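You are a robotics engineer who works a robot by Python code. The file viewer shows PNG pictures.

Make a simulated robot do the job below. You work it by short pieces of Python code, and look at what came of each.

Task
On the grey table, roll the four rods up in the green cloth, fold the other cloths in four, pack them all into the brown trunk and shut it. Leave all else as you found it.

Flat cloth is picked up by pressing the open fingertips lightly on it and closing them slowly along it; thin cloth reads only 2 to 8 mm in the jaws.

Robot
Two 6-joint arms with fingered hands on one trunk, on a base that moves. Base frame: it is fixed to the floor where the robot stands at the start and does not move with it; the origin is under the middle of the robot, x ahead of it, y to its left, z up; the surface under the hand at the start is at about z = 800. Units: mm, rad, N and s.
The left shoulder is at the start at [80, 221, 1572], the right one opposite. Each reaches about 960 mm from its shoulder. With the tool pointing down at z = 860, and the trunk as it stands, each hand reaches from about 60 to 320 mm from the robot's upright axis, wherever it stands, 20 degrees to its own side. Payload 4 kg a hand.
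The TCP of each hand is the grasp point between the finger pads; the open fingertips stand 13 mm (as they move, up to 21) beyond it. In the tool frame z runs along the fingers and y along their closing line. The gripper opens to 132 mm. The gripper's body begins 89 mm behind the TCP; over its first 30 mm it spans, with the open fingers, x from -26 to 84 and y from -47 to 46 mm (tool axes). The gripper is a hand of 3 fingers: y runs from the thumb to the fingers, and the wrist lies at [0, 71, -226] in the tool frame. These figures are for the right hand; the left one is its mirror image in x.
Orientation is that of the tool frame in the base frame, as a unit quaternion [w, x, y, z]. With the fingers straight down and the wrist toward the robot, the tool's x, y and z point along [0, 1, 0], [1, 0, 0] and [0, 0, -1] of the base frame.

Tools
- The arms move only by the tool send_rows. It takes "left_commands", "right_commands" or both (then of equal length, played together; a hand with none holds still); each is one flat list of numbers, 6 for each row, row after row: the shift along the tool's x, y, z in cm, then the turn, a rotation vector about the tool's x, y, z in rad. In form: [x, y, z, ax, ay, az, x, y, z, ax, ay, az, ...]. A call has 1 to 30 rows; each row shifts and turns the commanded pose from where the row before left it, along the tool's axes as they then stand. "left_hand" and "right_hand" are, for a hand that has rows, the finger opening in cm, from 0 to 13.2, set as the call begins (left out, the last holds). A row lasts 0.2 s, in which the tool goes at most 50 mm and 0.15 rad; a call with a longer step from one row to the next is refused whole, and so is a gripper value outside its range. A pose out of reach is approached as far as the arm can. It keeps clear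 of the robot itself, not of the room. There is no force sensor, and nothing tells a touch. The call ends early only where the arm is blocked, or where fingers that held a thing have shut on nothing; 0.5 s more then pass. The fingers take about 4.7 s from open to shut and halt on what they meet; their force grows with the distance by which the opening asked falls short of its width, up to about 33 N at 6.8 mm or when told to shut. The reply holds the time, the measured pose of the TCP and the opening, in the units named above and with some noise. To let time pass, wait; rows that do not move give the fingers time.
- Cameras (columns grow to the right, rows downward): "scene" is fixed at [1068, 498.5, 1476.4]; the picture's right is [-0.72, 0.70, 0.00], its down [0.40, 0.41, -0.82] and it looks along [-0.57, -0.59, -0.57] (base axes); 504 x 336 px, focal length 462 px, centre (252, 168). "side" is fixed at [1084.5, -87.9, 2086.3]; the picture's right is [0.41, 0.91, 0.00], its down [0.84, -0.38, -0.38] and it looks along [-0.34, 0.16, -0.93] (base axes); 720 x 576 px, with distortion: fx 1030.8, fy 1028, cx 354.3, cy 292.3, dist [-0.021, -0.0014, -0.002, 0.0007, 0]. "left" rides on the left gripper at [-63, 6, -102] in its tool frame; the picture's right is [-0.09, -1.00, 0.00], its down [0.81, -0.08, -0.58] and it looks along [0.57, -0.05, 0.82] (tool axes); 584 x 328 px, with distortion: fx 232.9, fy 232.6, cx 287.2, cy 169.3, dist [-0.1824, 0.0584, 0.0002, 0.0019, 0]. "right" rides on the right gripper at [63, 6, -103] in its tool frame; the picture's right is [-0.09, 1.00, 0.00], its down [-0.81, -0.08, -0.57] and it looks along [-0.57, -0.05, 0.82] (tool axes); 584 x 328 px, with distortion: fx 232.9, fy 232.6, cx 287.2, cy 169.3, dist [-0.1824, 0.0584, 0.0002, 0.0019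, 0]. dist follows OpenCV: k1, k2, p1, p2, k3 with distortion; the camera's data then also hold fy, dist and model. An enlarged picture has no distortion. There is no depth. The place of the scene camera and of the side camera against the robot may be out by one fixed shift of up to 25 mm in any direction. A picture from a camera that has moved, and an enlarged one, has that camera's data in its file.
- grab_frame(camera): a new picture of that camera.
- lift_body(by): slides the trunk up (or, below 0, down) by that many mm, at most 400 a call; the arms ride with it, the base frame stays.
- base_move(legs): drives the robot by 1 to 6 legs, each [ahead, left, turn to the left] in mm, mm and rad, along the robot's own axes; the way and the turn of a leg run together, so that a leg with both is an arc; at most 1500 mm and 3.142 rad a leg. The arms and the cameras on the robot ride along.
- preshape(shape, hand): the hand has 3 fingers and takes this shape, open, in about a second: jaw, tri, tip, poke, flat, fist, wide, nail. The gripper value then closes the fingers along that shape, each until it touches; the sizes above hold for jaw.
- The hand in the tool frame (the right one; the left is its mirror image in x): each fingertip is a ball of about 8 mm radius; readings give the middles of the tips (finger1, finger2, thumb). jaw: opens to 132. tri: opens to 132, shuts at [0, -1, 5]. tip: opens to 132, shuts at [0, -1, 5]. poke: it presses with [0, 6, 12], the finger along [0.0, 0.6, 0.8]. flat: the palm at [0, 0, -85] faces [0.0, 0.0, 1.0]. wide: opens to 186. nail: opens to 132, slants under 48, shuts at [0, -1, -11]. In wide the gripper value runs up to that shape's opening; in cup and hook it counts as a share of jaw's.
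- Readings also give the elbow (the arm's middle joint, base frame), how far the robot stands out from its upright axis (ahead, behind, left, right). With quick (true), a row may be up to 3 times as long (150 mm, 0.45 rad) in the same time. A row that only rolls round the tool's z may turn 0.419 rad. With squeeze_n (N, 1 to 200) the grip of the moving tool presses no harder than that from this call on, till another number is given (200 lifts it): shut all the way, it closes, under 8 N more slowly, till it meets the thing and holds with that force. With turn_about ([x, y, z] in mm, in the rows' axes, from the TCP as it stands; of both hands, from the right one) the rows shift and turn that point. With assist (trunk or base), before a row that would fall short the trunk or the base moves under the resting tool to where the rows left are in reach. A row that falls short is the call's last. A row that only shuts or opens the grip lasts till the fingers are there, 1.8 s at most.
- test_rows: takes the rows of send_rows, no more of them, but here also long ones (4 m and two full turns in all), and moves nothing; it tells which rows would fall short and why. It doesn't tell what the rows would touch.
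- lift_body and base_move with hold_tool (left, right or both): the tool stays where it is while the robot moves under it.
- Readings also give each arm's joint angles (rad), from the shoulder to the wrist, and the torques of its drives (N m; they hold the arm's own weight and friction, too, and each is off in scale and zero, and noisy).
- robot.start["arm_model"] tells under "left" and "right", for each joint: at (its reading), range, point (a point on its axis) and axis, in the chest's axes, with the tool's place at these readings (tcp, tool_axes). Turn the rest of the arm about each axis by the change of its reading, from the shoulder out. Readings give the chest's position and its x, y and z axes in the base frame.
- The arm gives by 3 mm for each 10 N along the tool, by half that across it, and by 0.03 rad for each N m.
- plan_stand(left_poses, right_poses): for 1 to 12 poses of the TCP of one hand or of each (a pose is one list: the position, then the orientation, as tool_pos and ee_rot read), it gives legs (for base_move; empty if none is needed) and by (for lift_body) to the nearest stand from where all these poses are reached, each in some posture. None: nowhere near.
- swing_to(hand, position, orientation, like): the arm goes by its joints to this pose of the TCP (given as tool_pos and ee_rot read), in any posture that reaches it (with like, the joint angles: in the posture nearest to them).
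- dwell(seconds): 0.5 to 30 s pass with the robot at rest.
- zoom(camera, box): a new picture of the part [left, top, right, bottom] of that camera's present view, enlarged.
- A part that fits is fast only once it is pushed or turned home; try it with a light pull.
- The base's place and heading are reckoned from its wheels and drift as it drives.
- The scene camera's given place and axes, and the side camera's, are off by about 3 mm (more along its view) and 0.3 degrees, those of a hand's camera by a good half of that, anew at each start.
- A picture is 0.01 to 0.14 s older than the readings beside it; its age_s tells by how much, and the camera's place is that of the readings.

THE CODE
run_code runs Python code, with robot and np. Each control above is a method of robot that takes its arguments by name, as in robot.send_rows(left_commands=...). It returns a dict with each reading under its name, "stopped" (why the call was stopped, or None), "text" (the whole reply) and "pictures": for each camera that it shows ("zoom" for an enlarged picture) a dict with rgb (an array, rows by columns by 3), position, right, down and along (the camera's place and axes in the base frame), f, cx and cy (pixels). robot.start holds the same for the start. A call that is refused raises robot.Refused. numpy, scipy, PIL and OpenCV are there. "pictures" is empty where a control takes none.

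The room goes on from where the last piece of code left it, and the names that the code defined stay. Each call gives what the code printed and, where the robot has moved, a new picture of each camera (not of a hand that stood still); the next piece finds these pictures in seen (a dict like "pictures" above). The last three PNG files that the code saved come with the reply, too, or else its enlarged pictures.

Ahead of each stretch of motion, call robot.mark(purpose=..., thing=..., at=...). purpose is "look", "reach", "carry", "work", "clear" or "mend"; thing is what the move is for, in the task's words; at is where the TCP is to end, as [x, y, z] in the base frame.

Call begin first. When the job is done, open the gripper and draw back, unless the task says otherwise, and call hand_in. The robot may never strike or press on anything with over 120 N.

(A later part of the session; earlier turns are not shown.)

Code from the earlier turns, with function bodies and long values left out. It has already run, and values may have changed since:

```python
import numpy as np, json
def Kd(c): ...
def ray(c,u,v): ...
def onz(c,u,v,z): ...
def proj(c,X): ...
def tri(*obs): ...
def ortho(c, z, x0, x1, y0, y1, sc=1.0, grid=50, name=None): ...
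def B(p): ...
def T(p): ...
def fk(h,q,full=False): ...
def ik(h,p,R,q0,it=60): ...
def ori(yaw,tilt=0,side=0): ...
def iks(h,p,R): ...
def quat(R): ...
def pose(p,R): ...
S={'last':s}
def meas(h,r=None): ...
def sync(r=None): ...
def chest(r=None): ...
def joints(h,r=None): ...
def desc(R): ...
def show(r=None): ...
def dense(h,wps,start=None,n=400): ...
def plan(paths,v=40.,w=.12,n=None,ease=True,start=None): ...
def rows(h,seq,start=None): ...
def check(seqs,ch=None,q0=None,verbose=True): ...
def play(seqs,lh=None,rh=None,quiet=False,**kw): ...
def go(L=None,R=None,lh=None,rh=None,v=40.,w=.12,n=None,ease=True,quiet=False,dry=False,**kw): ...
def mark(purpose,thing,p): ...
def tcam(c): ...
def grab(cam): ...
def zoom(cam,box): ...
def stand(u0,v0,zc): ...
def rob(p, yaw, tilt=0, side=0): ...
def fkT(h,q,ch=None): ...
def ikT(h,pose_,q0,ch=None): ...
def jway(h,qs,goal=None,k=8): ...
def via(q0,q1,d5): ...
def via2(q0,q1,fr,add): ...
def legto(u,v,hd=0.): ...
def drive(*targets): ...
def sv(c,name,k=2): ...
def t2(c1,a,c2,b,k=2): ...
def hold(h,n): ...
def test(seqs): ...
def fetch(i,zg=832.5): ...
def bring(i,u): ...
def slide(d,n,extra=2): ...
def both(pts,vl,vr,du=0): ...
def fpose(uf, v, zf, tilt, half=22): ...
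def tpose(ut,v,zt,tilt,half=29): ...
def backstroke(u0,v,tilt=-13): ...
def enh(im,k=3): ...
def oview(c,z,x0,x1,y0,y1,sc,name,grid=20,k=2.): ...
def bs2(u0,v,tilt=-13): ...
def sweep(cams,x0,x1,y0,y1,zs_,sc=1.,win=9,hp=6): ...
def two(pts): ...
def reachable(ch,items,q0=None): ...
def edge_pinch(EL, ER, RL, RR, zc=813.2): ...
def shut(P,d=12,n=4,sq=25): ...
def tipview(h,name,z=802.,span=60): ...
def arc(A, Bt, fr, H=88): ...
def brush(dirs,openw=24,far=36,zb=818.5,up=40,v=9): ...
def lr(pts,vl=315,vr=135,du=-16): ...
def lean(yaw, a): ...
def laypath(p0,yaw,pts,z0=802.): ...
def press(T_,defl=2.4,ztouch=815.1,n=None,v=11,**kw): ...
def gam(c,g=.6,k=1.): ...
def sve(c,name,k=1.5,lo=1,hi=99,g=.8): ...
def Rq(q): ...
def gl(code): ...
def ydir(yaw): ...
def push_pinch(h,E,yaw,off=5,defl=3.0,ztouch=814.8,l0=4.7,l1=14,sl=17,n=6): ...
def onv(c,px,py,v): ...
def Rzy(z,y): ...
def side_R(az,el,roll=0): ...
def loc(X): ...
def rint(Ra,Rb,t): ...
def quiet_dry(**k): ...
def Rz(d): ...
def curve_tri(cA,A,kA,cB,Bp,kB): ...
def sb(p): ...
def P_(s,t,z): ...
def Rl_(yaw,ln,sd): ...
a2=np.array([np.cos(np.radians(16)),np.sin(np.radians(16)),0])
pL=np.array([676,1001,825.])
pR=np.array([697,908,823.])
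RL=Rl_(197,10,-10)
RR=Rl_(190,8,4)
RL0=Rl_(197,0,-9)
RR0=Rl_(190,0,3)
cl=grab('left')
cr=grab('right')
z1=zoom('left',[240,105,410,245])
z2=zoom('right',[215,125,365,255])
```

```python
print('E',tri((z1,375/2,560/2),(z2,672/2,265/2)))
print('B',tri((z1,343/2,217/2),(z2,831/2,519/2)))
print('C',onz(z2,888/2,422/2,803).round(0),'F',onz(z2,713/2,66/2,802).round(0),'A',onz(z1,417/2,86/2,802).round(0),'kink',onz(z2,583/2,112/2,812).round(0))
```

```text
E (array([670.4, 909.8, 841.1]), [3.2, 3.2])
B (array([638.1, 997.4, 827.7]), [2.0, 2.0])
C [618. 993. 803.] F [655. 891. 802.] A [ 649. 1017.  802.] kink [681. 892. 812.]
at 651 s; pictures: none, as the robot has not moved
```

```python
RL=Rl_(190,-3,-7); RR=Rl_(184,-3,4)
Lw=[([640,1003,852],RL),([628,997,824],RL),([622,995,818],RL),([622,995,817.5],RL)]
Rw=[([675,903,862],RR),([672,909,838],RR),([655,905,824],RR),([636,901,818],RR)]
seqs=plan({'left':Lw,'right':Rw},v=14,w=0.1); check(seqs)
if test(seqs):
    mark('work','pink cloth, smooth it',[636,901,818])
    r=play(seqs)
    z2=zoom('right',[180,80,400,250]); sve(z2,'r0.png',1.5)
    mark('clear','pink cloth',[640,830,930])
    r=go(L=[([618,998,850],RL),([640,1040,935],ori(192,0,0))],R=[([630,897,850],RR),([660,800,935],ori(172,0,0))],v=30)
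    z1=zoom('left',[220,90,400,240]); sve(z1,'l.png',1.6)
    z2=zoom('right',[200,130,380,280]); sve(z2,'r.png',1.6)
```

```text
left 12 rows; ik err 0.0 margins [1.56 0.97 0.34 2.66 0.54 0.25] max dq 0.04 end [-0.31 -0.18  2.06 -0.21 -1.26 -2.61]
right 12 rows; ik err 0.0 margins [1.26 1.16 0.58 2.53 0.53 0.33] max dq 0.03 end [-0.61  0.01  1.87 -0.28 -1.29 -2.58]
every row is in reach
t 653.5 stopped None
  left [622.2 994.9 816.9] yaw -170 tilt -2 side -7 err [ 0.2 -0.1 -0.6] open 25.0 tips [[-11.7, 19.7, 5.5], [11.7, 20.2, 5.0], [0.1, -20.7, 4.0]] q [-0.32 -0.19  2.07 -0.22 -1.26 -2.61]
  right [634.8 900.2 818. ] yaw -176 tilt -3 side 4 err [-1.2 -0.8 -0. ] open 25.0 tips [[11.6, 21.2, 4.7], [-12.1, 19.8, 5.0], [-0.5, -21.9, 3.5]] q [-0.62  0.    1.88 -0.28 -1.3  -2.58]
t 655.8 stopped None
  left [ 639.9 1039.9  934.3] yaw -168 tilt -0 side 0 err [-0.1 -0.1 -0.7] open 25.0 tips [[-11.7, 19.7, 5.5], [11.7, 20.2, 5.0], [0.1, -20.7, 4.0]] q [-0.26 -0.05  2.29 -0.3  -1.6  -2.78]
  right [659.  799.2 934.6] yaw 172 tilt -0 side -0 err [-1.  -0.8 -0.4] open 24.2 tips [[11.6, 21.2, 4.7], [-12.1, 19.8, 5.0], [0.3, -21.2, 4.1]] q [-0.43  0.05  2.18 -0.36 -1.62 -2.71]
at 656 s; pictures: scene, right, left, side, r0.png, l.png, r.png
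```

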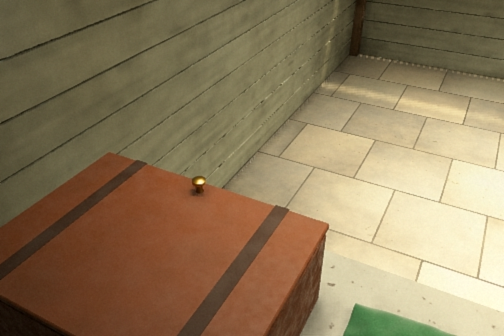

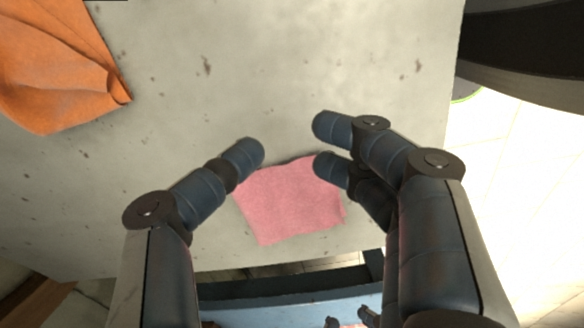

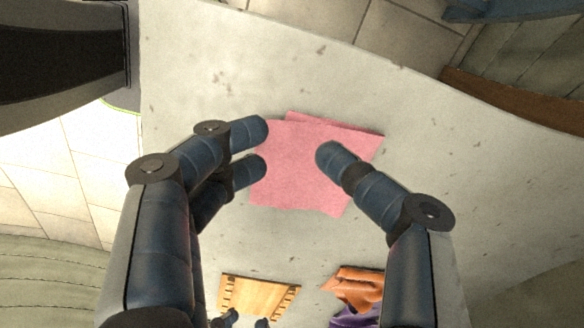

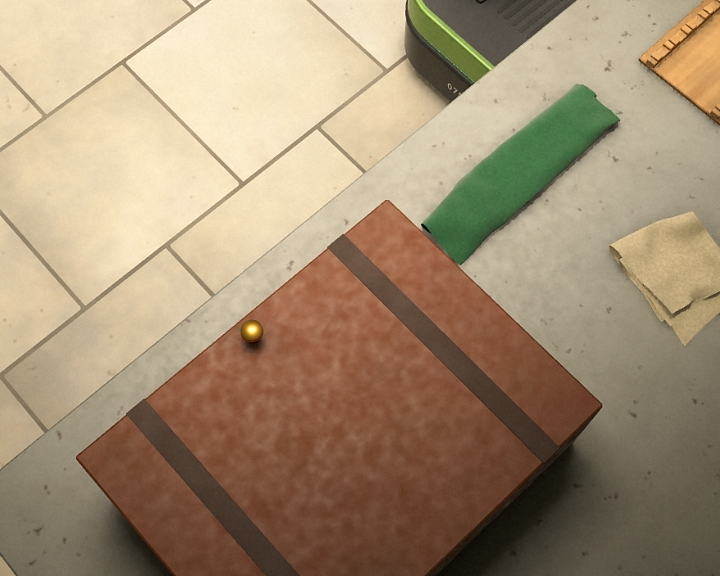

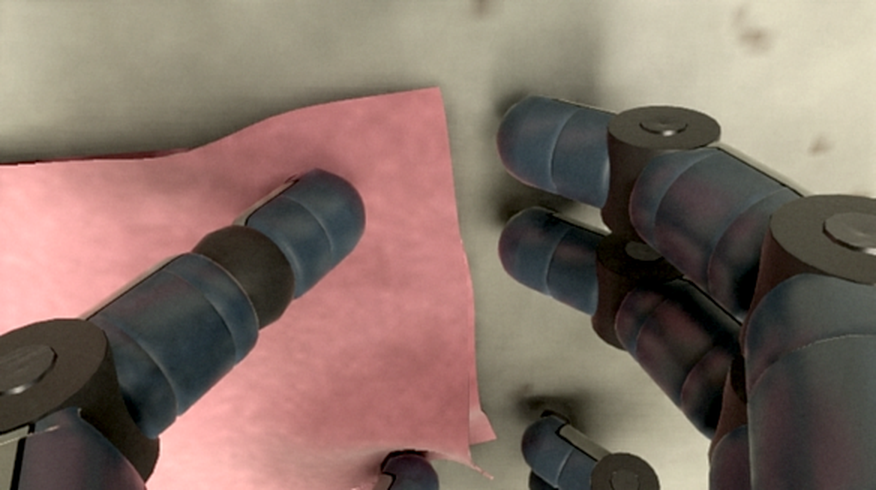

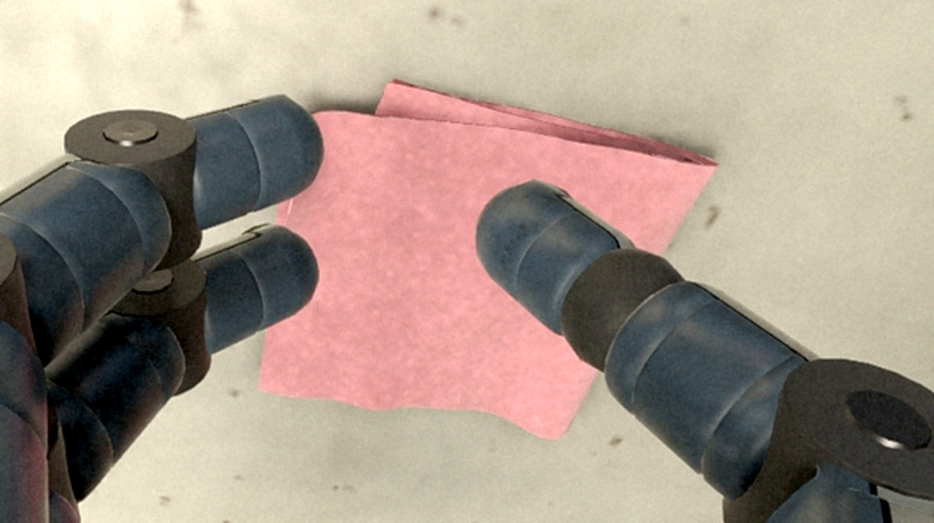

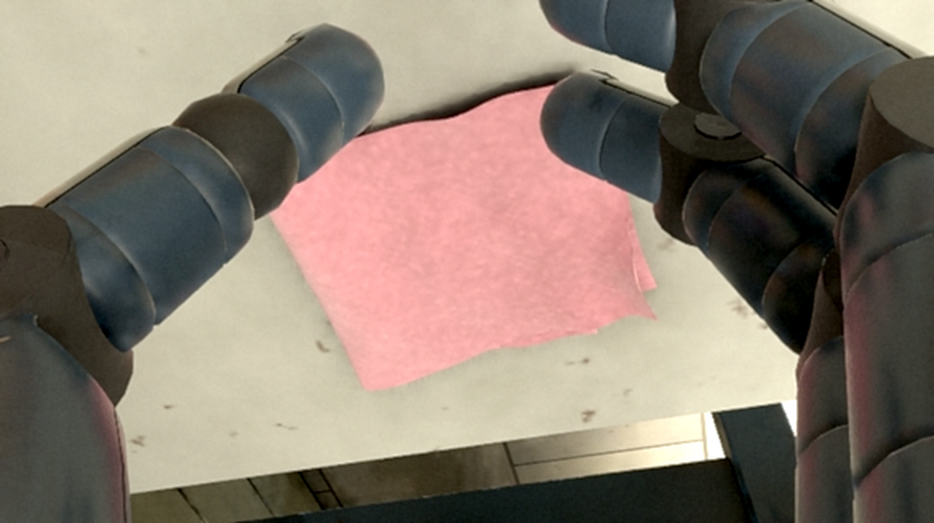

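```python
r=S['last']
print([ (k_,v_) for k_,v_ in r.items() if k_ not in ('pictures','text') and 'joint' not in k_ and 'torq' not in k_])
z2=zoom('right',[0,0,150,150]); sve(z2,'r.png',1.8)
z1=zoom('left',[310,255,400,328]); sve(z1,'l.png',1.6)
```

```text
[('stopped', None), ('time_s', 655.8), ('left_tool_pos', [287.2, 1186.7, 934.3]), ('left_ee_rot', [0.0, 0.866, -0.499, -0.002]), ('left_opening', 25.0), ('left_shape', 'jaw'), ('left_fingertips', [[-11.7, 19.7, 5.5], [11.7, 20.2, 5.0], [0.1, -20.7, 4.0]]), ('left_elbow', [-65.0, 1135.0, 977.0]), ('right_tool_pos', [379.8, 963.7, 934.6]), ('right_ee_rot', [0.002, 0.767, -0.641, 0.001]), ('right_opening', 24.2), ('right_shape', 'jaw'), ('right_fingertips', [[11.6, 21.2, 4.7], [-12.1, 19.8, 5.0], [0.3, -21.2, 4.1]]), ('right_elbow', [94.0, 753.0, 980.0]), ('trunk travel left (down, up)', [-605.0, 235.0]), ('robot x, y, heading', [-93.0, 901.2, 0.318]), ('stands out', [530.0, 290.0, 310.0, 320.0]), ('chest position', [-90.9, 900.3, 1352.9]), ('chest axes', [[0.9506, 0.3104, -0.0016], [-0.3104, 0.9506, -0.0002], [0.0015, 0.0007, 1.0]])]
at 656 s; pictures: r.png, l.png
```

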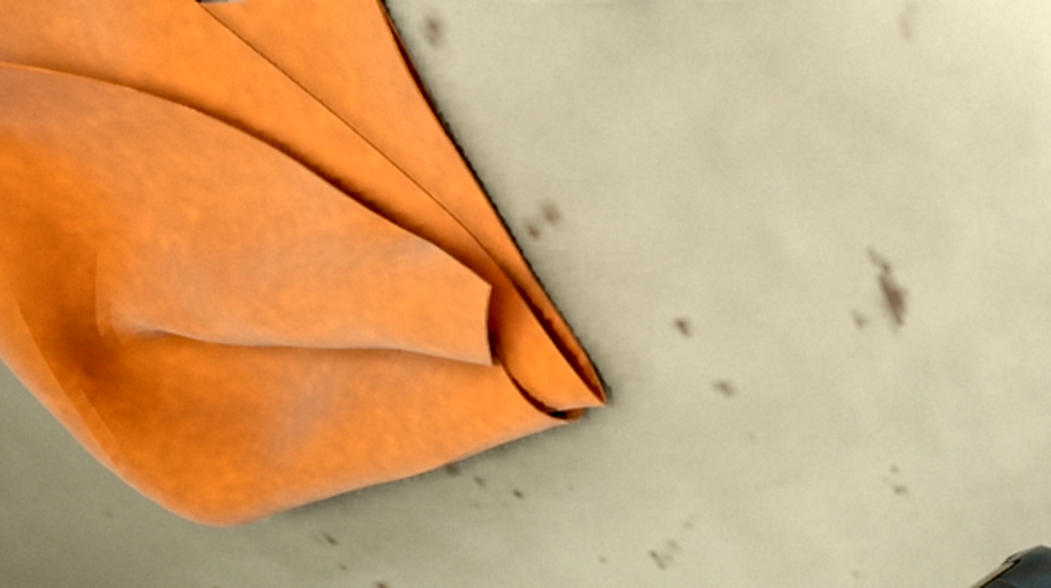

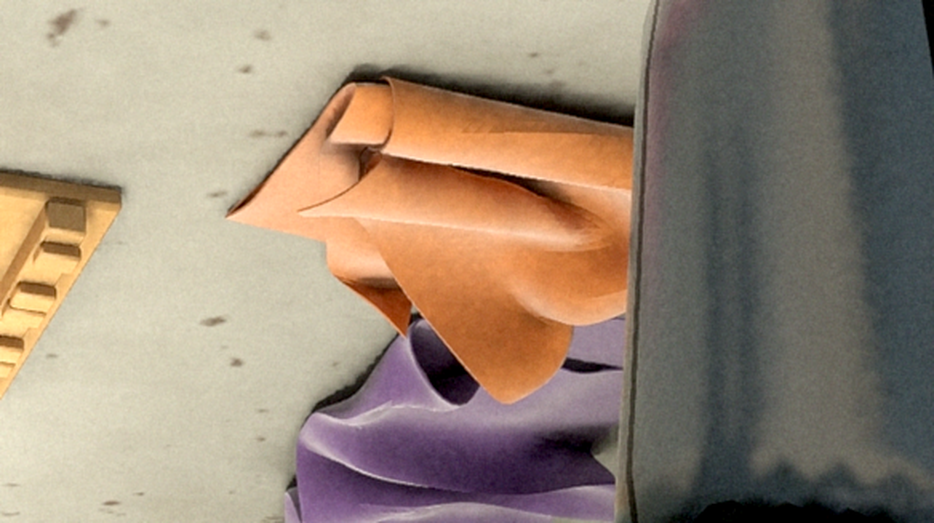

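```python
mark('reach','orange cloth',[830,735,935])
r=robot.base_move(legs=[legto(190,716),[235,0,0]]); sync(r); show()
print(r['robot x, y, heading'],r['stopped'],chest()[0])
cl=grab('left'); sve(cl,'l.png',2)
cr=grab('right'); sve(cr,'r.png',2)
```

```text
t 659.5 stopped None
  left [874.  866.8 934.5] yaw -168 tilt -0 side 0 err [0. 0. 0.] open 25.0 tips [[-11.7, 19.7, 5.5], [11.7, 20.2, 5.0], [0.1, -20.7, 4.0]] q [-0.26 -0.05  2.29 -0.3  -1.6  -2.78]
  right [892.5 626.5 935.1] yaw 172 tilt -0 side -0 err [0. 0. 0.] open 24.2 tips [[11.6, 21.2, 4.7], [-12.1, 19.8, 5.0], [0.3, -21.2, 4.1]] q [-0.43  0.05  2.18 -0.36 -1.62 -2.71]
[181.4, 805.4, 0.312] None [ 425.5264791   712.58129752 1352.9       ]
at 660 s; pictures: scene, right, left, side, l.png, r.png
```

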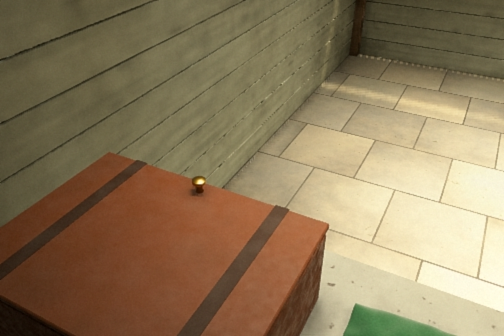

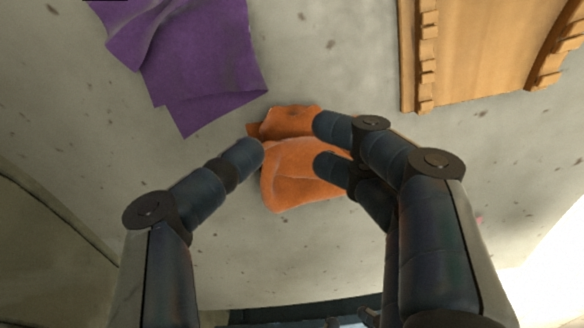

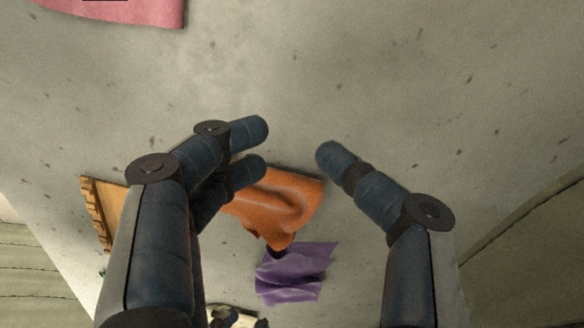

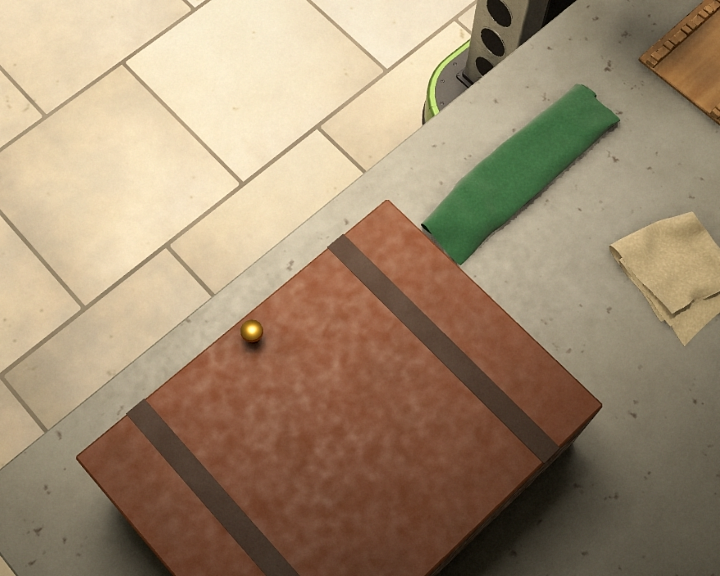

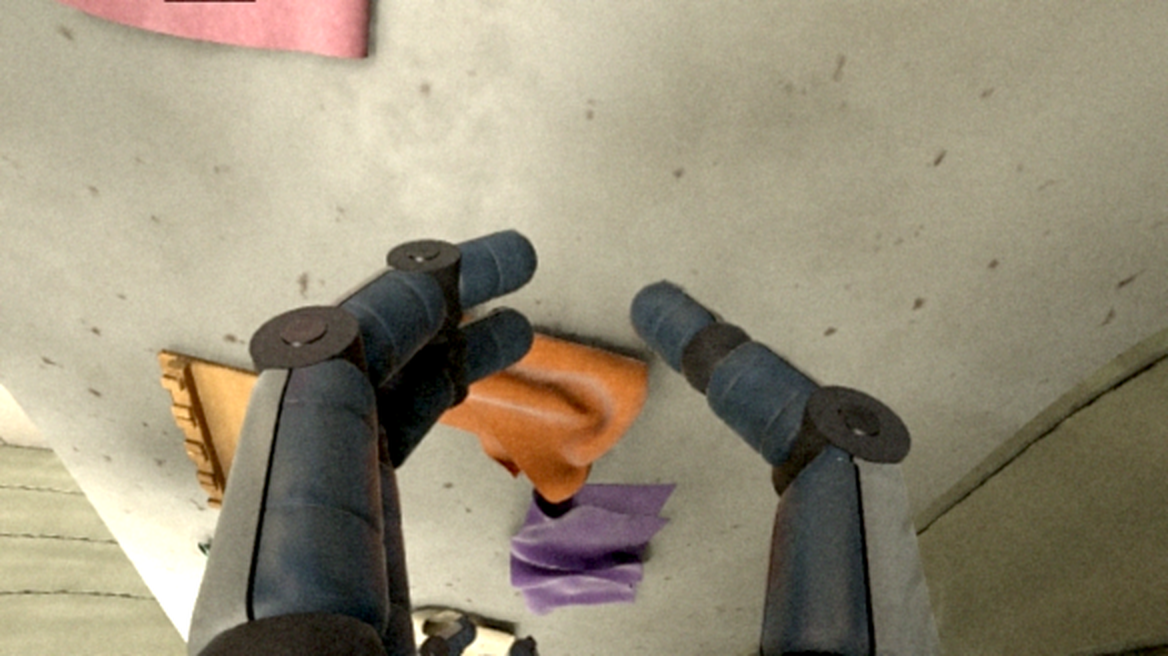

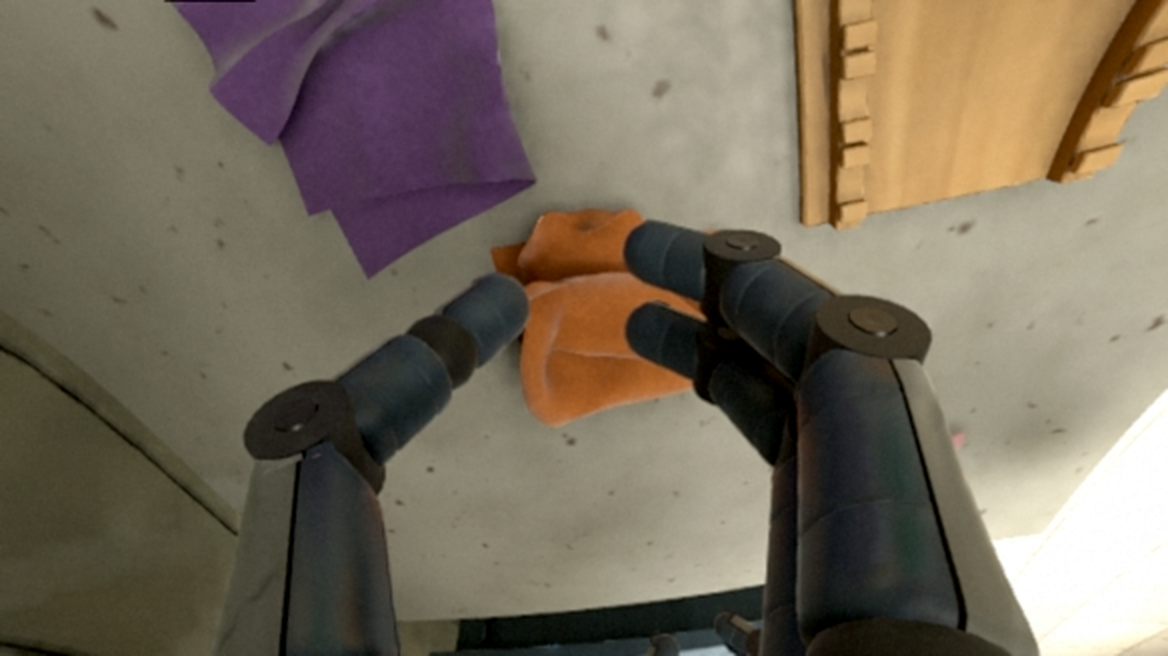

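```python
print('B',tri((z1,300/1.6,212/1.6),(z2,490/1.8,287/1.8)))
print('Bhem',tri((z1,368/1.6,152/1.6),(z2,492/1.8,365/1.8)))
print('AD',onz(z1,226/1.6,217/1.6,802).round(0))
z3=zoom('right',[235,90,365,220]); sve(z3,'r.png',1.8)
z4=zoom('left',[210,150,340,265]); sve(z4,'l.png',1.8)
print(onz(cr,801/2,225/2,805).round(0),onz(cl,162/2,351/2,805).round(0))
```

```text
B (array([819. , 732.2, 827.4]), [1.5, 1.5])
Bhem (array([838.6, 748.8, 816. ]), [1.0, 1.0])
AD [823. 675. 802.]
[777. 677. 805.] [625. 675. 805.]
at 660 s; pictures: r.png, l.png
```

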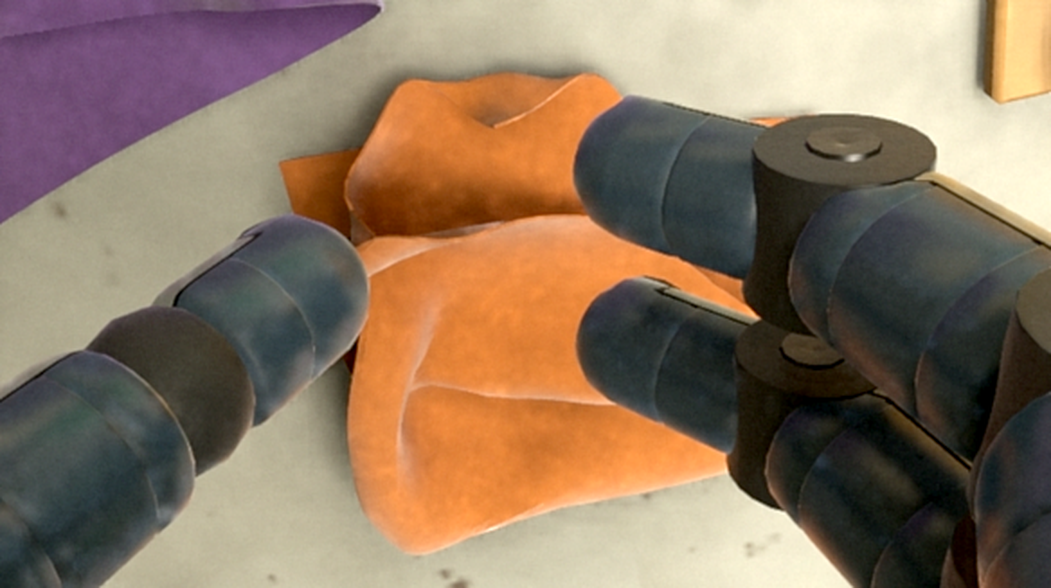

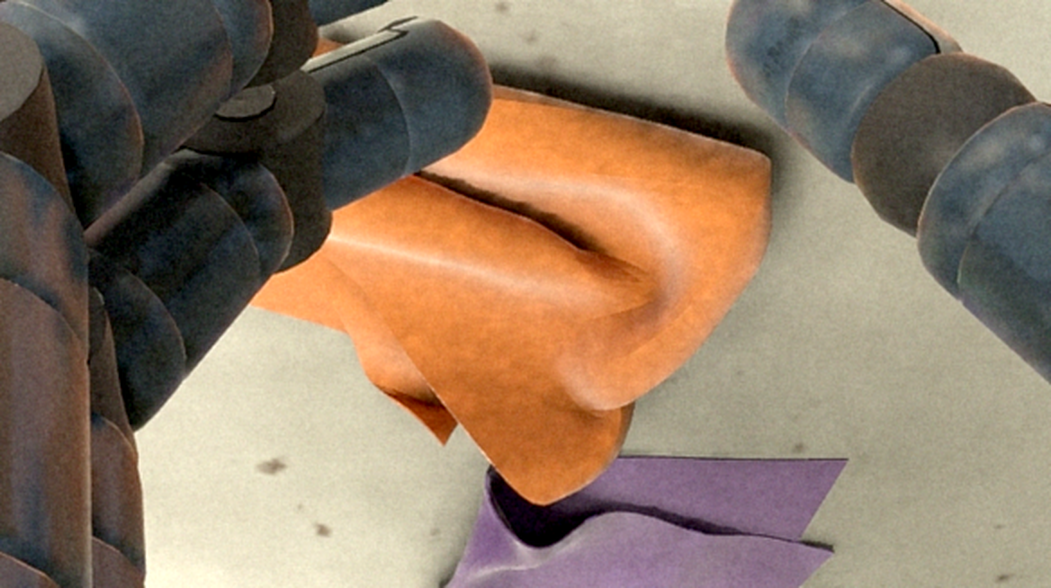

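```python
print('C',tri((z3,494/1.8,126/1.8),(z4,445/1.8,445/1.8)))
print('hem near',tri((z3,590/1.8,75/1.8),(z4,375/1.8,385/1.8)))
for q in [(405,82),(500,73),(590,75),(345,190),(280,162)]: print(q,onz(z3,q[0]/1.8,q[1]/1.8,808).round(0))
print('E',onz(z4,537/1.8,503/1.8,850).round(0))
for yaw in (95,105,115,125):
    print(yaw,quiet_dry(R=[([890,640,880],lean(yaw,0)),([890,645,822],lean(yaw,0))]))
print(quiet_dry(L=[([790,735,860],lean(190,25)),([810,722,830],lean(190,25))]))
```

```text
C (array([893.6, 650.8, 820.6]), [2.5, 2.5])
hem near (array([870.1, 650.2, 803.7]), [2.5, 2.5])
(405, 82) [910. 640. 808.]
(500, 73) [888. 643. 808.]
(590, 75) [868. 648. 808.]
(345, 190) [931. 663. 808.]
(280, 162) [944. 653. 808.]
E [920. 672. 850.]
95 right 15 rows; ik err 46.5 margins [1.34 1.22 0.4  2.06 0.   0.33] max dq 0.11 end [-0.53  0.18  1.66 -0.72 -2.01 -1.41]
105 right 14 rows; ik err 14.5 margins [1.33 1.22 0.4  2.07 0.   0.32] max dq 0.11 end [-0.54  0.15  1.7  -0.73 -1.96 -1.55]
115 right 12 rows; ik err 0.0 margins [1.32 1.22 0.4  2.1  0.05 0.33] max dq 0.11 end [-0.54  0.12  1.74 -0.73 -1.86 -1.68]
125 right 11 rows; ik err 0.0 margins [1.32 1.22 0.4  2.13 0.15 0.32] max dq 0.11 end [-0.54  0.09  1.78 -0.71 -1.76 -1.82]
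left 8 rows; ik err 0.0 margins [0.83 0.84 0.21 1.81 0.43 0.27] max dq 0.19 end [-1.   -0.26  2.01 -1.05 -1.3  -1.91]
at 660 s; pictures: none, as the robot has not moved
```

```python
mark('reach','orange cloth corners',[893,650,816])
r=robot.lift_body(by=130,hold_tool='both'); sync(r)
Lw=[([785,728,868],lean(185,22))]; Rw=[([893,652,868],lean(103,0))]
seqs=plan({'left':Lw,'right':Rw},v=25,w=0.13); check(seqs)
if test(seqs):
    r=play(seqs,lh=36,rh=26)
    cl=grab('left'); sve(cl,'l.png',2)
    cr=grab('right'); sve(cr,'r.png',2)
```

```text
left 12 rows; ik err 0.0 margins [0.85 0.82 0.56 1.8  0.81 0.37] max dq 0.10 end [-1.02 -0.32  1.81 -1.06 -1.13 -1.73]
right 12 rows; ik err 0.0 margins [1.32 1.09 0.68 2.16 0.2  0.48] max dq 0.13 end [-0.55  0.16  1.44 -0.68 -1.8  -1.34]
every row is in reach
t 664.9 stopped None
  left [785. 728. 868.] yaw -175 tilt 22 side 2 err [-0. -0.  0.] open 36.5 tips [[-12.4, 25.6, 4.9], [11.6, 25.2, 4.8], [-0.4, -27.0, 3.4]] q [-1.03 -0.32  1.82 -1.07 -1.14 -1.72]
  right [893.2 652.9 868.3] yaw 103 tilt 0 side -0 err [0.2 0.9 0.3] open 26.0 tips [[11.6, 21.2, 4.7], [-11.9, 22.3, 4.6], [-0.2, -22.3, 3.6]] q [-0.56  0.15  1.46 -0.68 -1.81 -1.34]
at 665 s; pictures: scene, right, left, side, l.png, r.png
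```

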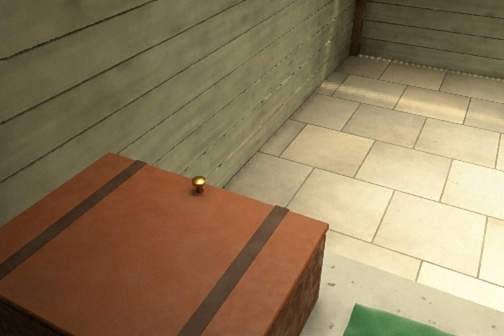

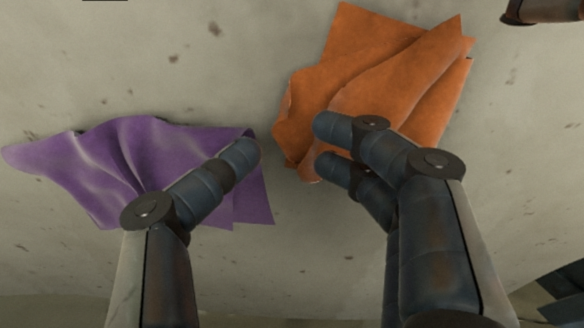

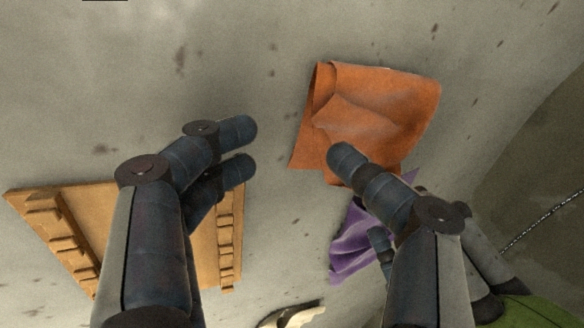

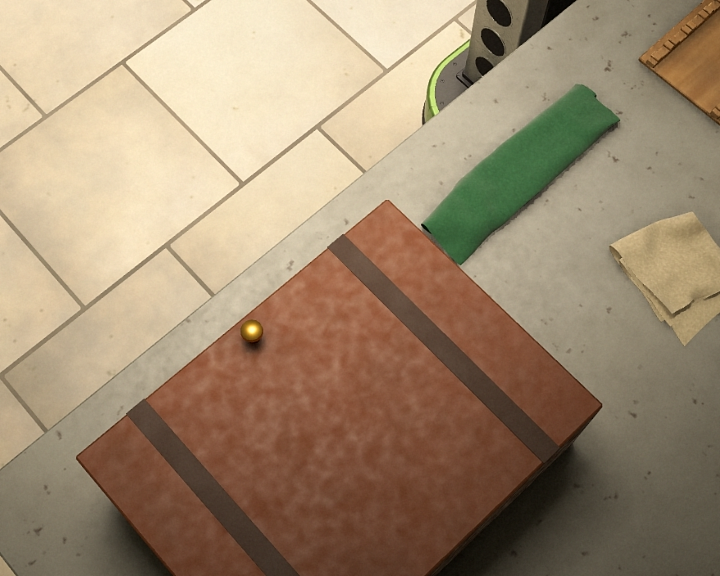

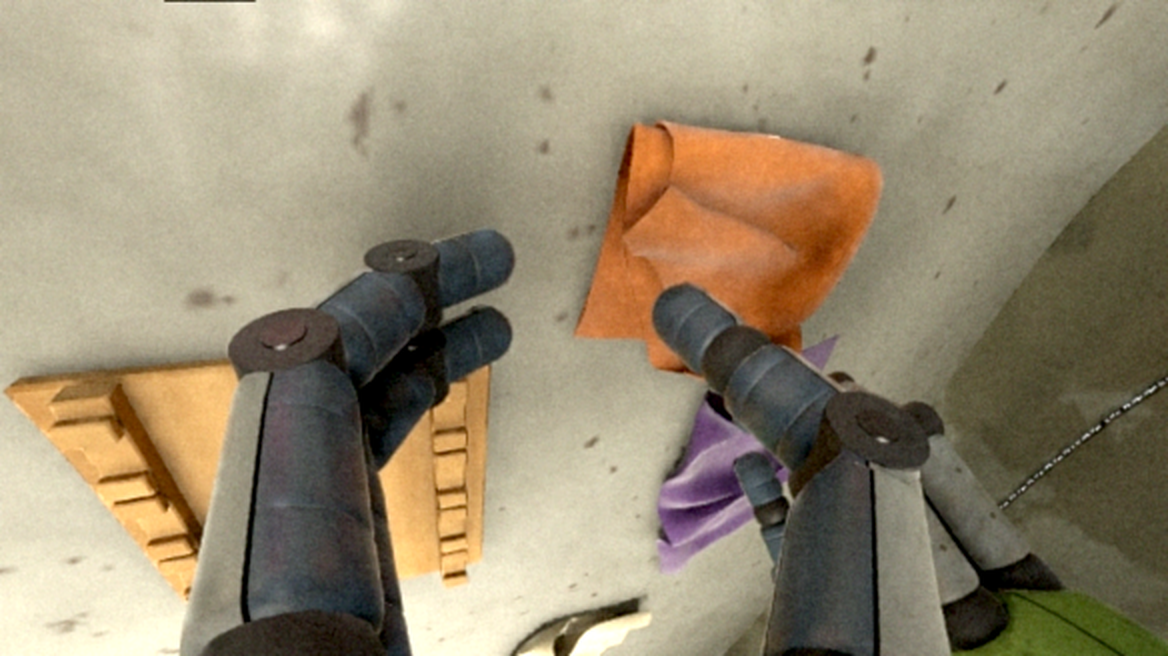

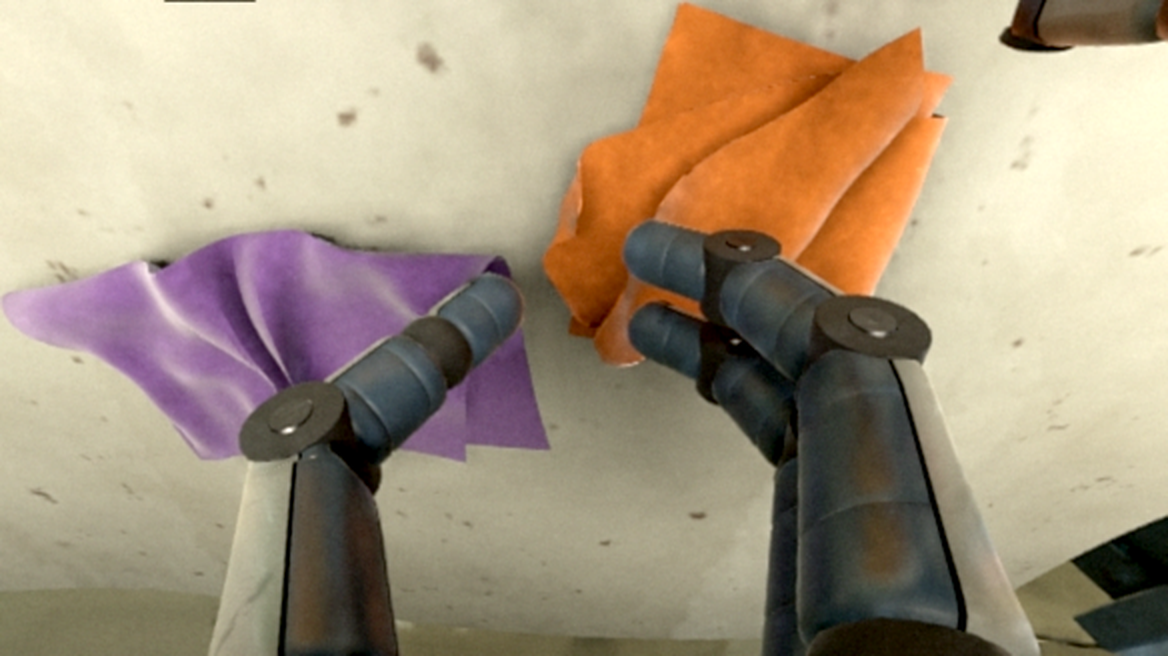

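```python
z5=zoom('right',[255,55,345,185]); sve(z5,'r.png',1.8)
z6=zoom('left',[285,55,385,175]); sve(z6,'l.png',1.8)
print('B',tri((cl,624/2,240/2),(cr,920/2,29/2)))
print('B long hem',tri((cl,672/2,187/2),(cr,921/2,108/2)))
print('AD',onz(cl,576/2,336/2,802).round(0),onz(cr,681/2,3/2,802).round(0))
print('base edge',onz(cr,640/2,125/2,802).round(0),onz(cr,570/2,333/2,802).round(0),onz(cr,850/2,60/2,802).round(0),onz(cl,630/2,140/2,802).round(0))
print('C',tri((cr,578/2,233/2),(z3,494/1.8,126/1.8)))
for q in [(585,150),(545,262),(560,215)]: print(q,onz(cr,q[0]/2,q[1]/2,805).round(0))
for q in [(855,62),(770,122),(700,162),(655,215)]: print('B hem',q,onz(cr,q[0]/2,q[1]/2,815).round(0),onz(cr,q[0]/2,q[1]/2,825).round(0))
```

```text
B (array([812.9, 734.5, 836. ]), [1.6, 1.6])
B long hem (array([831.1, 751.5, 828.4]), [2.1, 2.1])
AD [823. 673. 802.] [815. 675. 802.]
base edge [855. 670. 802.] [945. 657. 802.] [820. 736. 802.] [828. 762. 802.]
C (array([891.9, 652.9, 815.7]), [0.6, 0.6])
(585, 150) [865. 652. 805.]
(545, 262) [910. 643. 805.]
(560, 215) [890. 646. 805.]
B hem (855, 62) [821. 731. 815.] [822. 725. 825.]
B hem (770, 122) [844. 710. 815.] [843. 705. 825.]
B hem (700, 162) [861. 690. 815.] [859. 687. 825.]
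B hem (655, 215) [882. 679. 815.] [879. 677. 825.]
at 665 s; pictures: r.png, l.png
```

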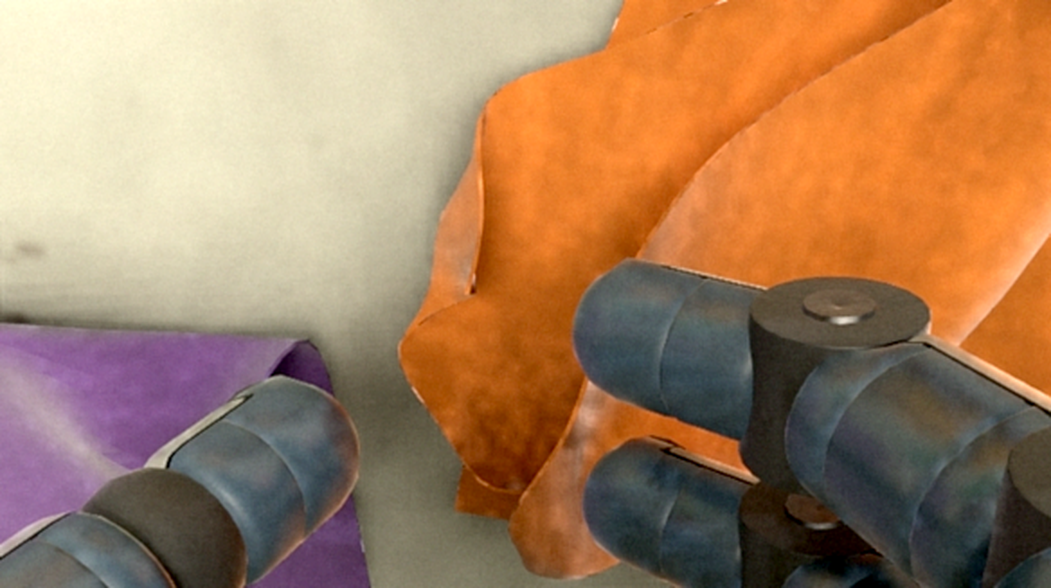

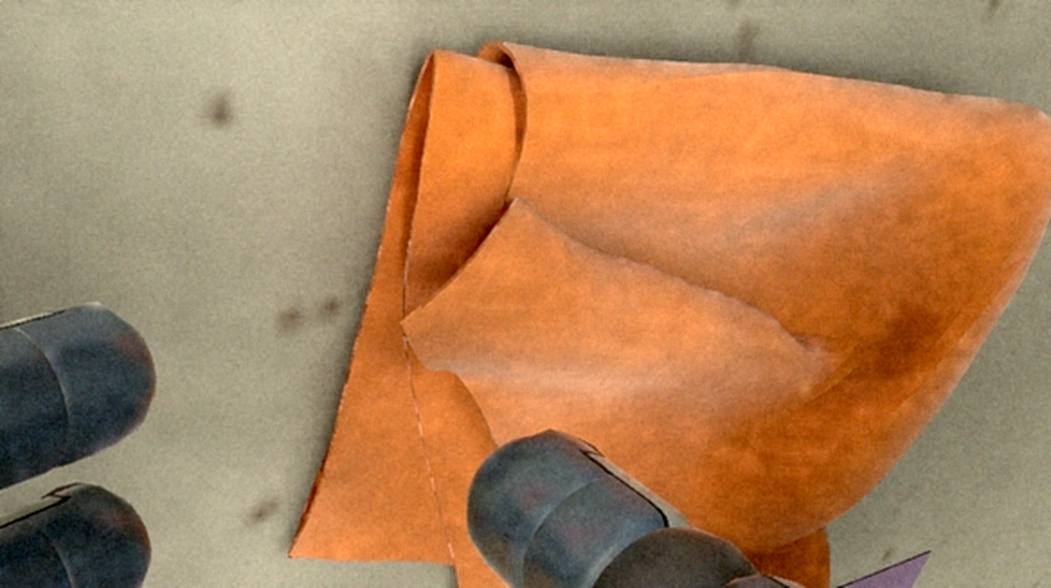

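```python
RL=lean(182,25)
Lw=[([808,731,838],RL),([828,732,829],RL)]
go(L=Lw,v=14,dry=True)
r=go(L=Lw,v=14,lh=40,quiet=True)
z6=zoom('left',[220,80,380,220]); sve(z6,'l0.png',1.5)
r=play(slide({'left':np.array([4,0,0])},5,3),lh=0,squeeze_n=30,quiet=True)
r=go(L=[([836,748,872],lean(182,20))],v=15)
z6=zoom('left',[220,60,420,240]); sve(z6,'l.png',1.6)
cr=grab('right'); sve(cr,'r.png',2)
```

```text
left 7 rows; ik err 0.0 margins [0.85 0.83 0.77 1.69 0.9  1.29] max dq 0.05 end [-0.89 -0.26  1.62 -1.17 -0.9  -1.65]
t 672.2 stopped None
  left [835.7 748.1 872.1] yaw -178 tilt 20 side 1 err [-0.3  0.1  0.1] open 0.0 tips [[-11.8, 2.8, 5.2], [12.0, 3.3, 5.7], [0.2, -3.5, 3.9]] q [-0.8  -0.3   1.82 -0.94 -0.92 -1.95]
  right [893.  652.8 868.3] yaw 103 tilt -0 side -0 err [0.  0.8 0.3] open 26.0 tips [[11.6, 21.2, 4.7], [-11.9, 22.3, 4.6], [-0.2, -22.3, 3.6]] q [-0.56  0.15  1.46 -0.68 -1.81 -1.34]
at 673 s; pictures: scene, left, side, l0.png, l.png, r.png
```

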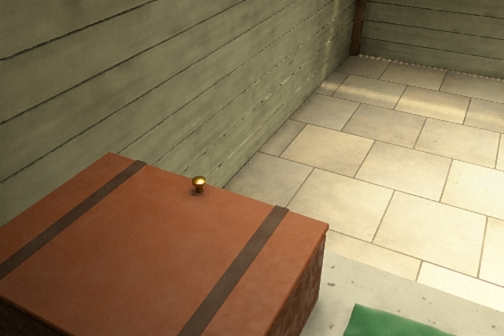

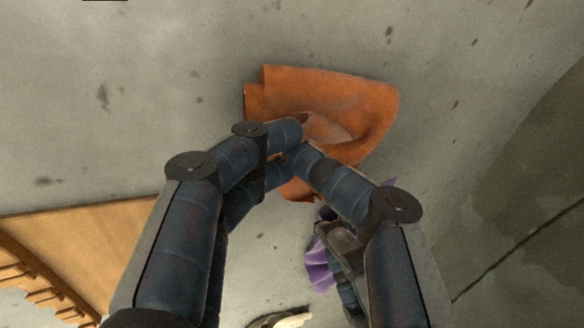

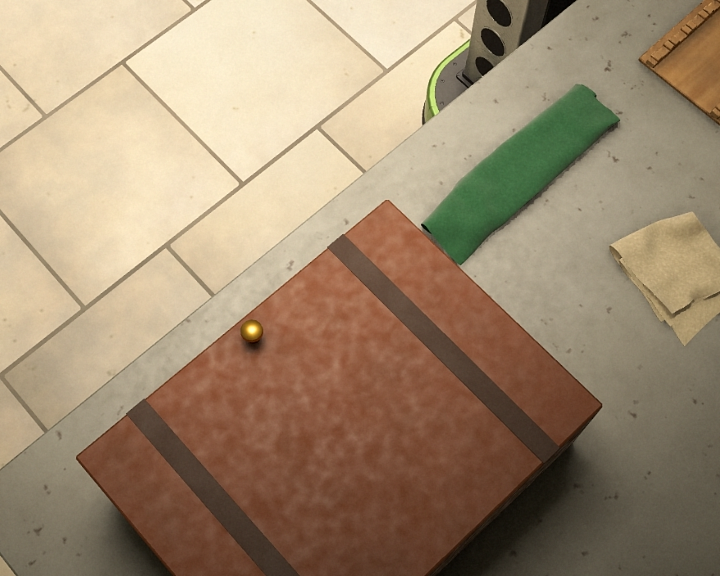

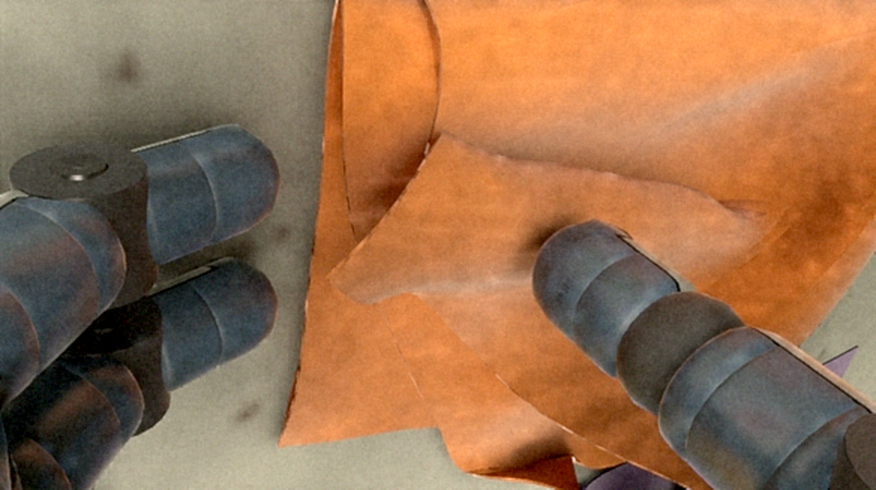

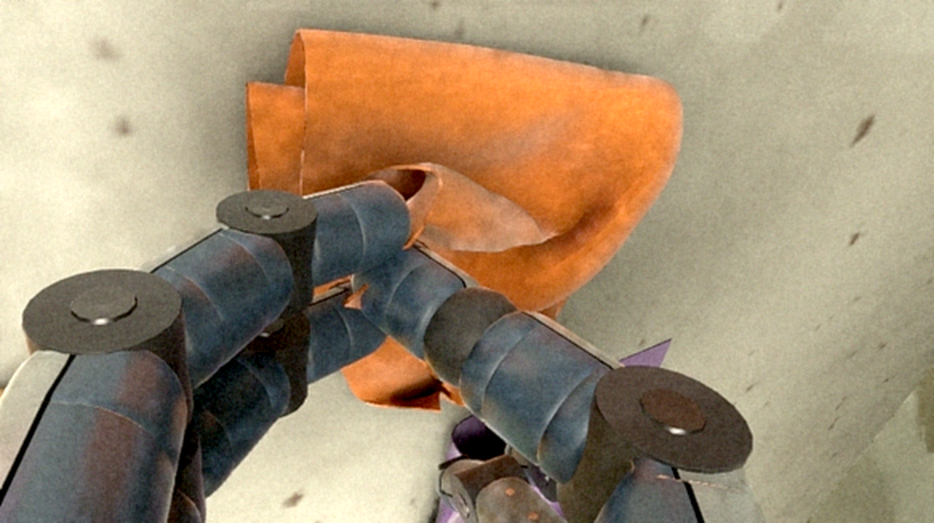

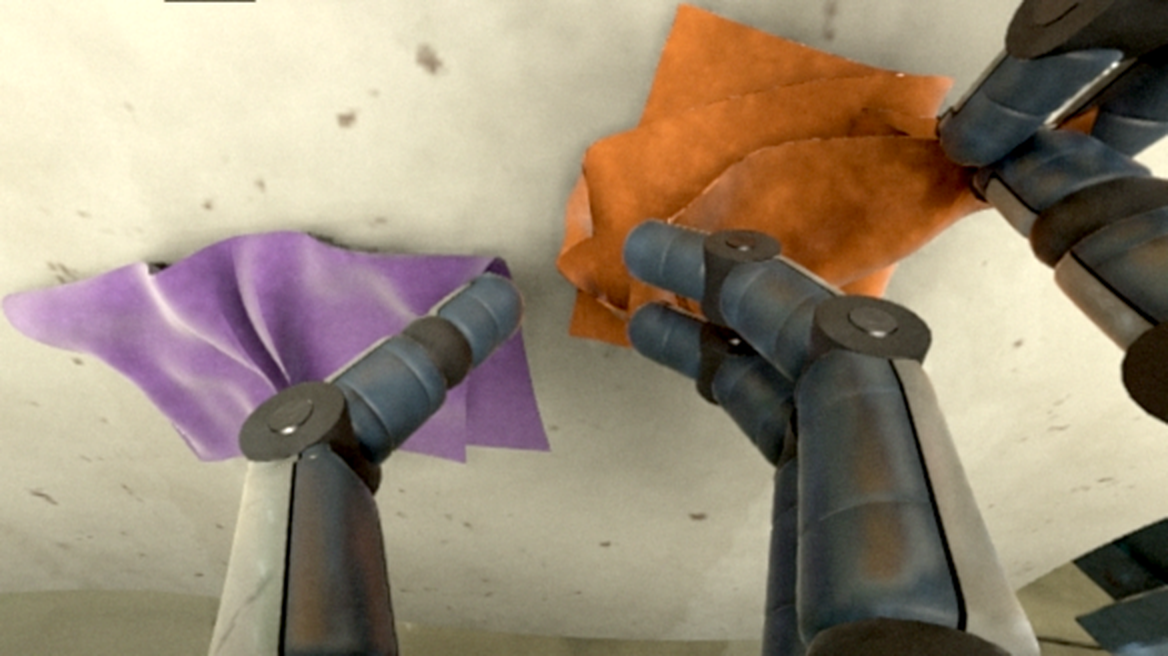

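```python
z5=zoom('right',[255,55,365,185]); sve(z5,'r.png',1.8)
z6=zoom('left',[260,105,330,185]); sve(z6,'l.png',1.6)
z7=zoom('right',[440,20,584,130]); sve(z7,'r2.png',1.6)
z8=zoom('left',[270,170,340,215])
for q in [(585,152),(557,265),(566,212)]: print(q,onz(cr,q[0]/2,q[1]/2,805).round(0))
print('tip',onz(cr,593/2,235/2,817).round(0))
for q in [(760,150),(715,185),(672,222),(628,290)]: print('B hem',q,onz(cr,q[0]/2,q[1]/2,815).round(0),onz(cr,q[0]/2,q[1]/2,830).round(0))
```

```text
(585, 152) [866. 652. 805.]
(557, 265) [911. 648. 805.]
(566, 212) [889. 648. 805.]
tip [892. 658. 817.]
B hem (760, 150) [854. 709. 815.] [851. 703. 830.]
B hem (715, 185) [868. 697. 815.] [864. 692. 830.]
B hem (672, 222) [884. 686. 815.] [878. 682. 830.]
B hem (628, 290) [913. 675. 815.] [905. 672. 830.]
at 673 s; pictures: r.png, l.png, r2.png
```

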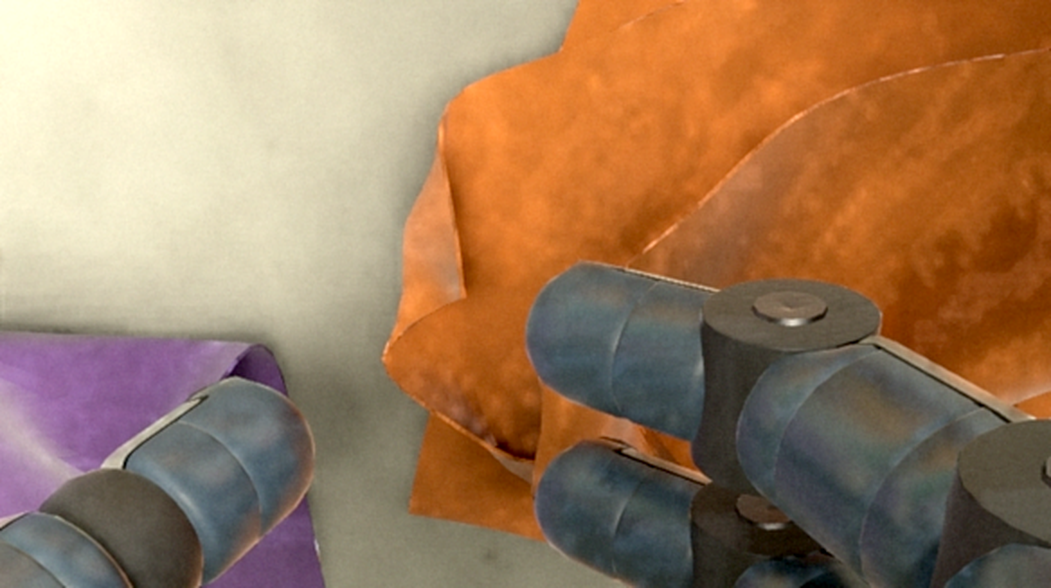

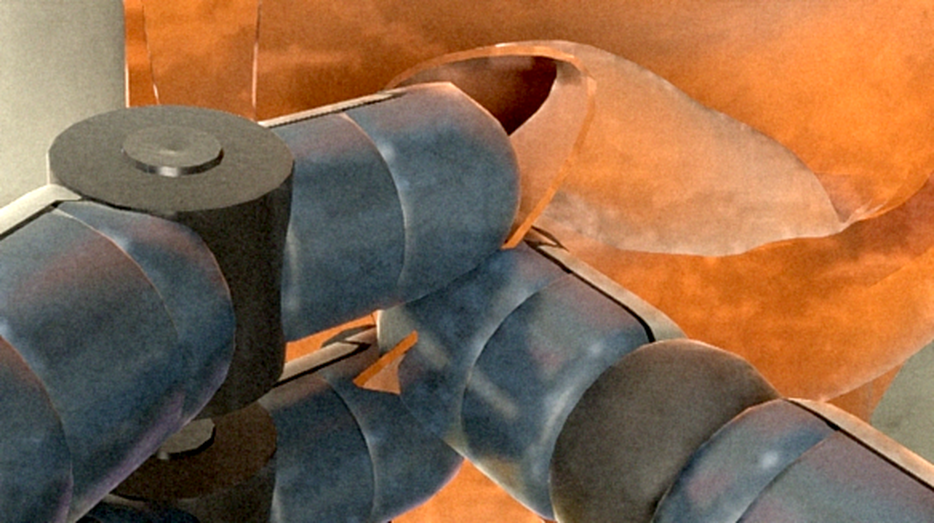

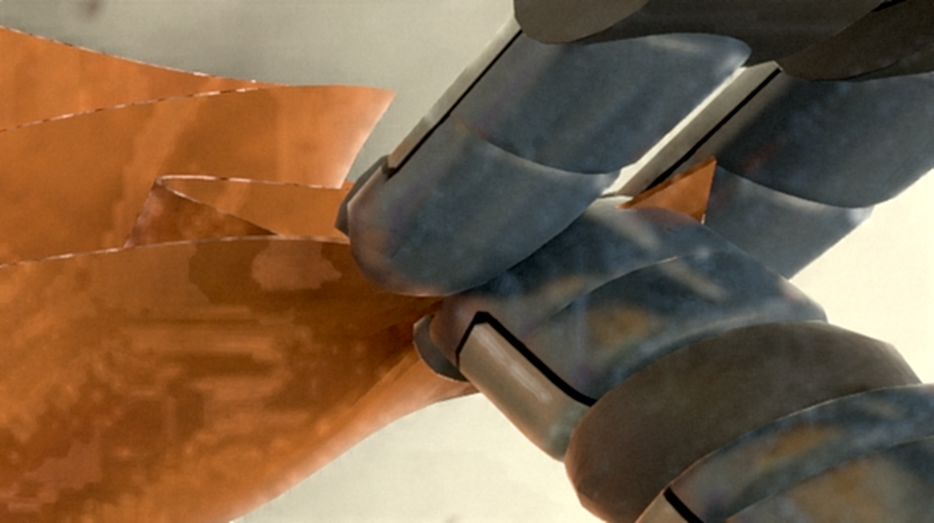

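```python
RR=lean(98,-3)
go(R=[([886,655,835],RR),([886,655,815],RR)],dry=True)
r=press({'right':(886,655,RR)},defl=1.9,ztouch=816.0,rh=20)
z5=zoom('right',[230,80,370,220]); sve(z5,'r0.png',1.6)
```

```text
right 4 rows; ik err 0.0 margins [1.32 1.31 1.14 2.21 0.21 1.69] max dq 0.07 end [-0.53  0.17  1.28 -0.59 -1.71 -1.19]
right free [0.  0.8 0.3] cmd z 813.8 meas [886.3 654.8 816.1] give 2.0
at 674 s; pictures: scene, right, side, r0.png
```

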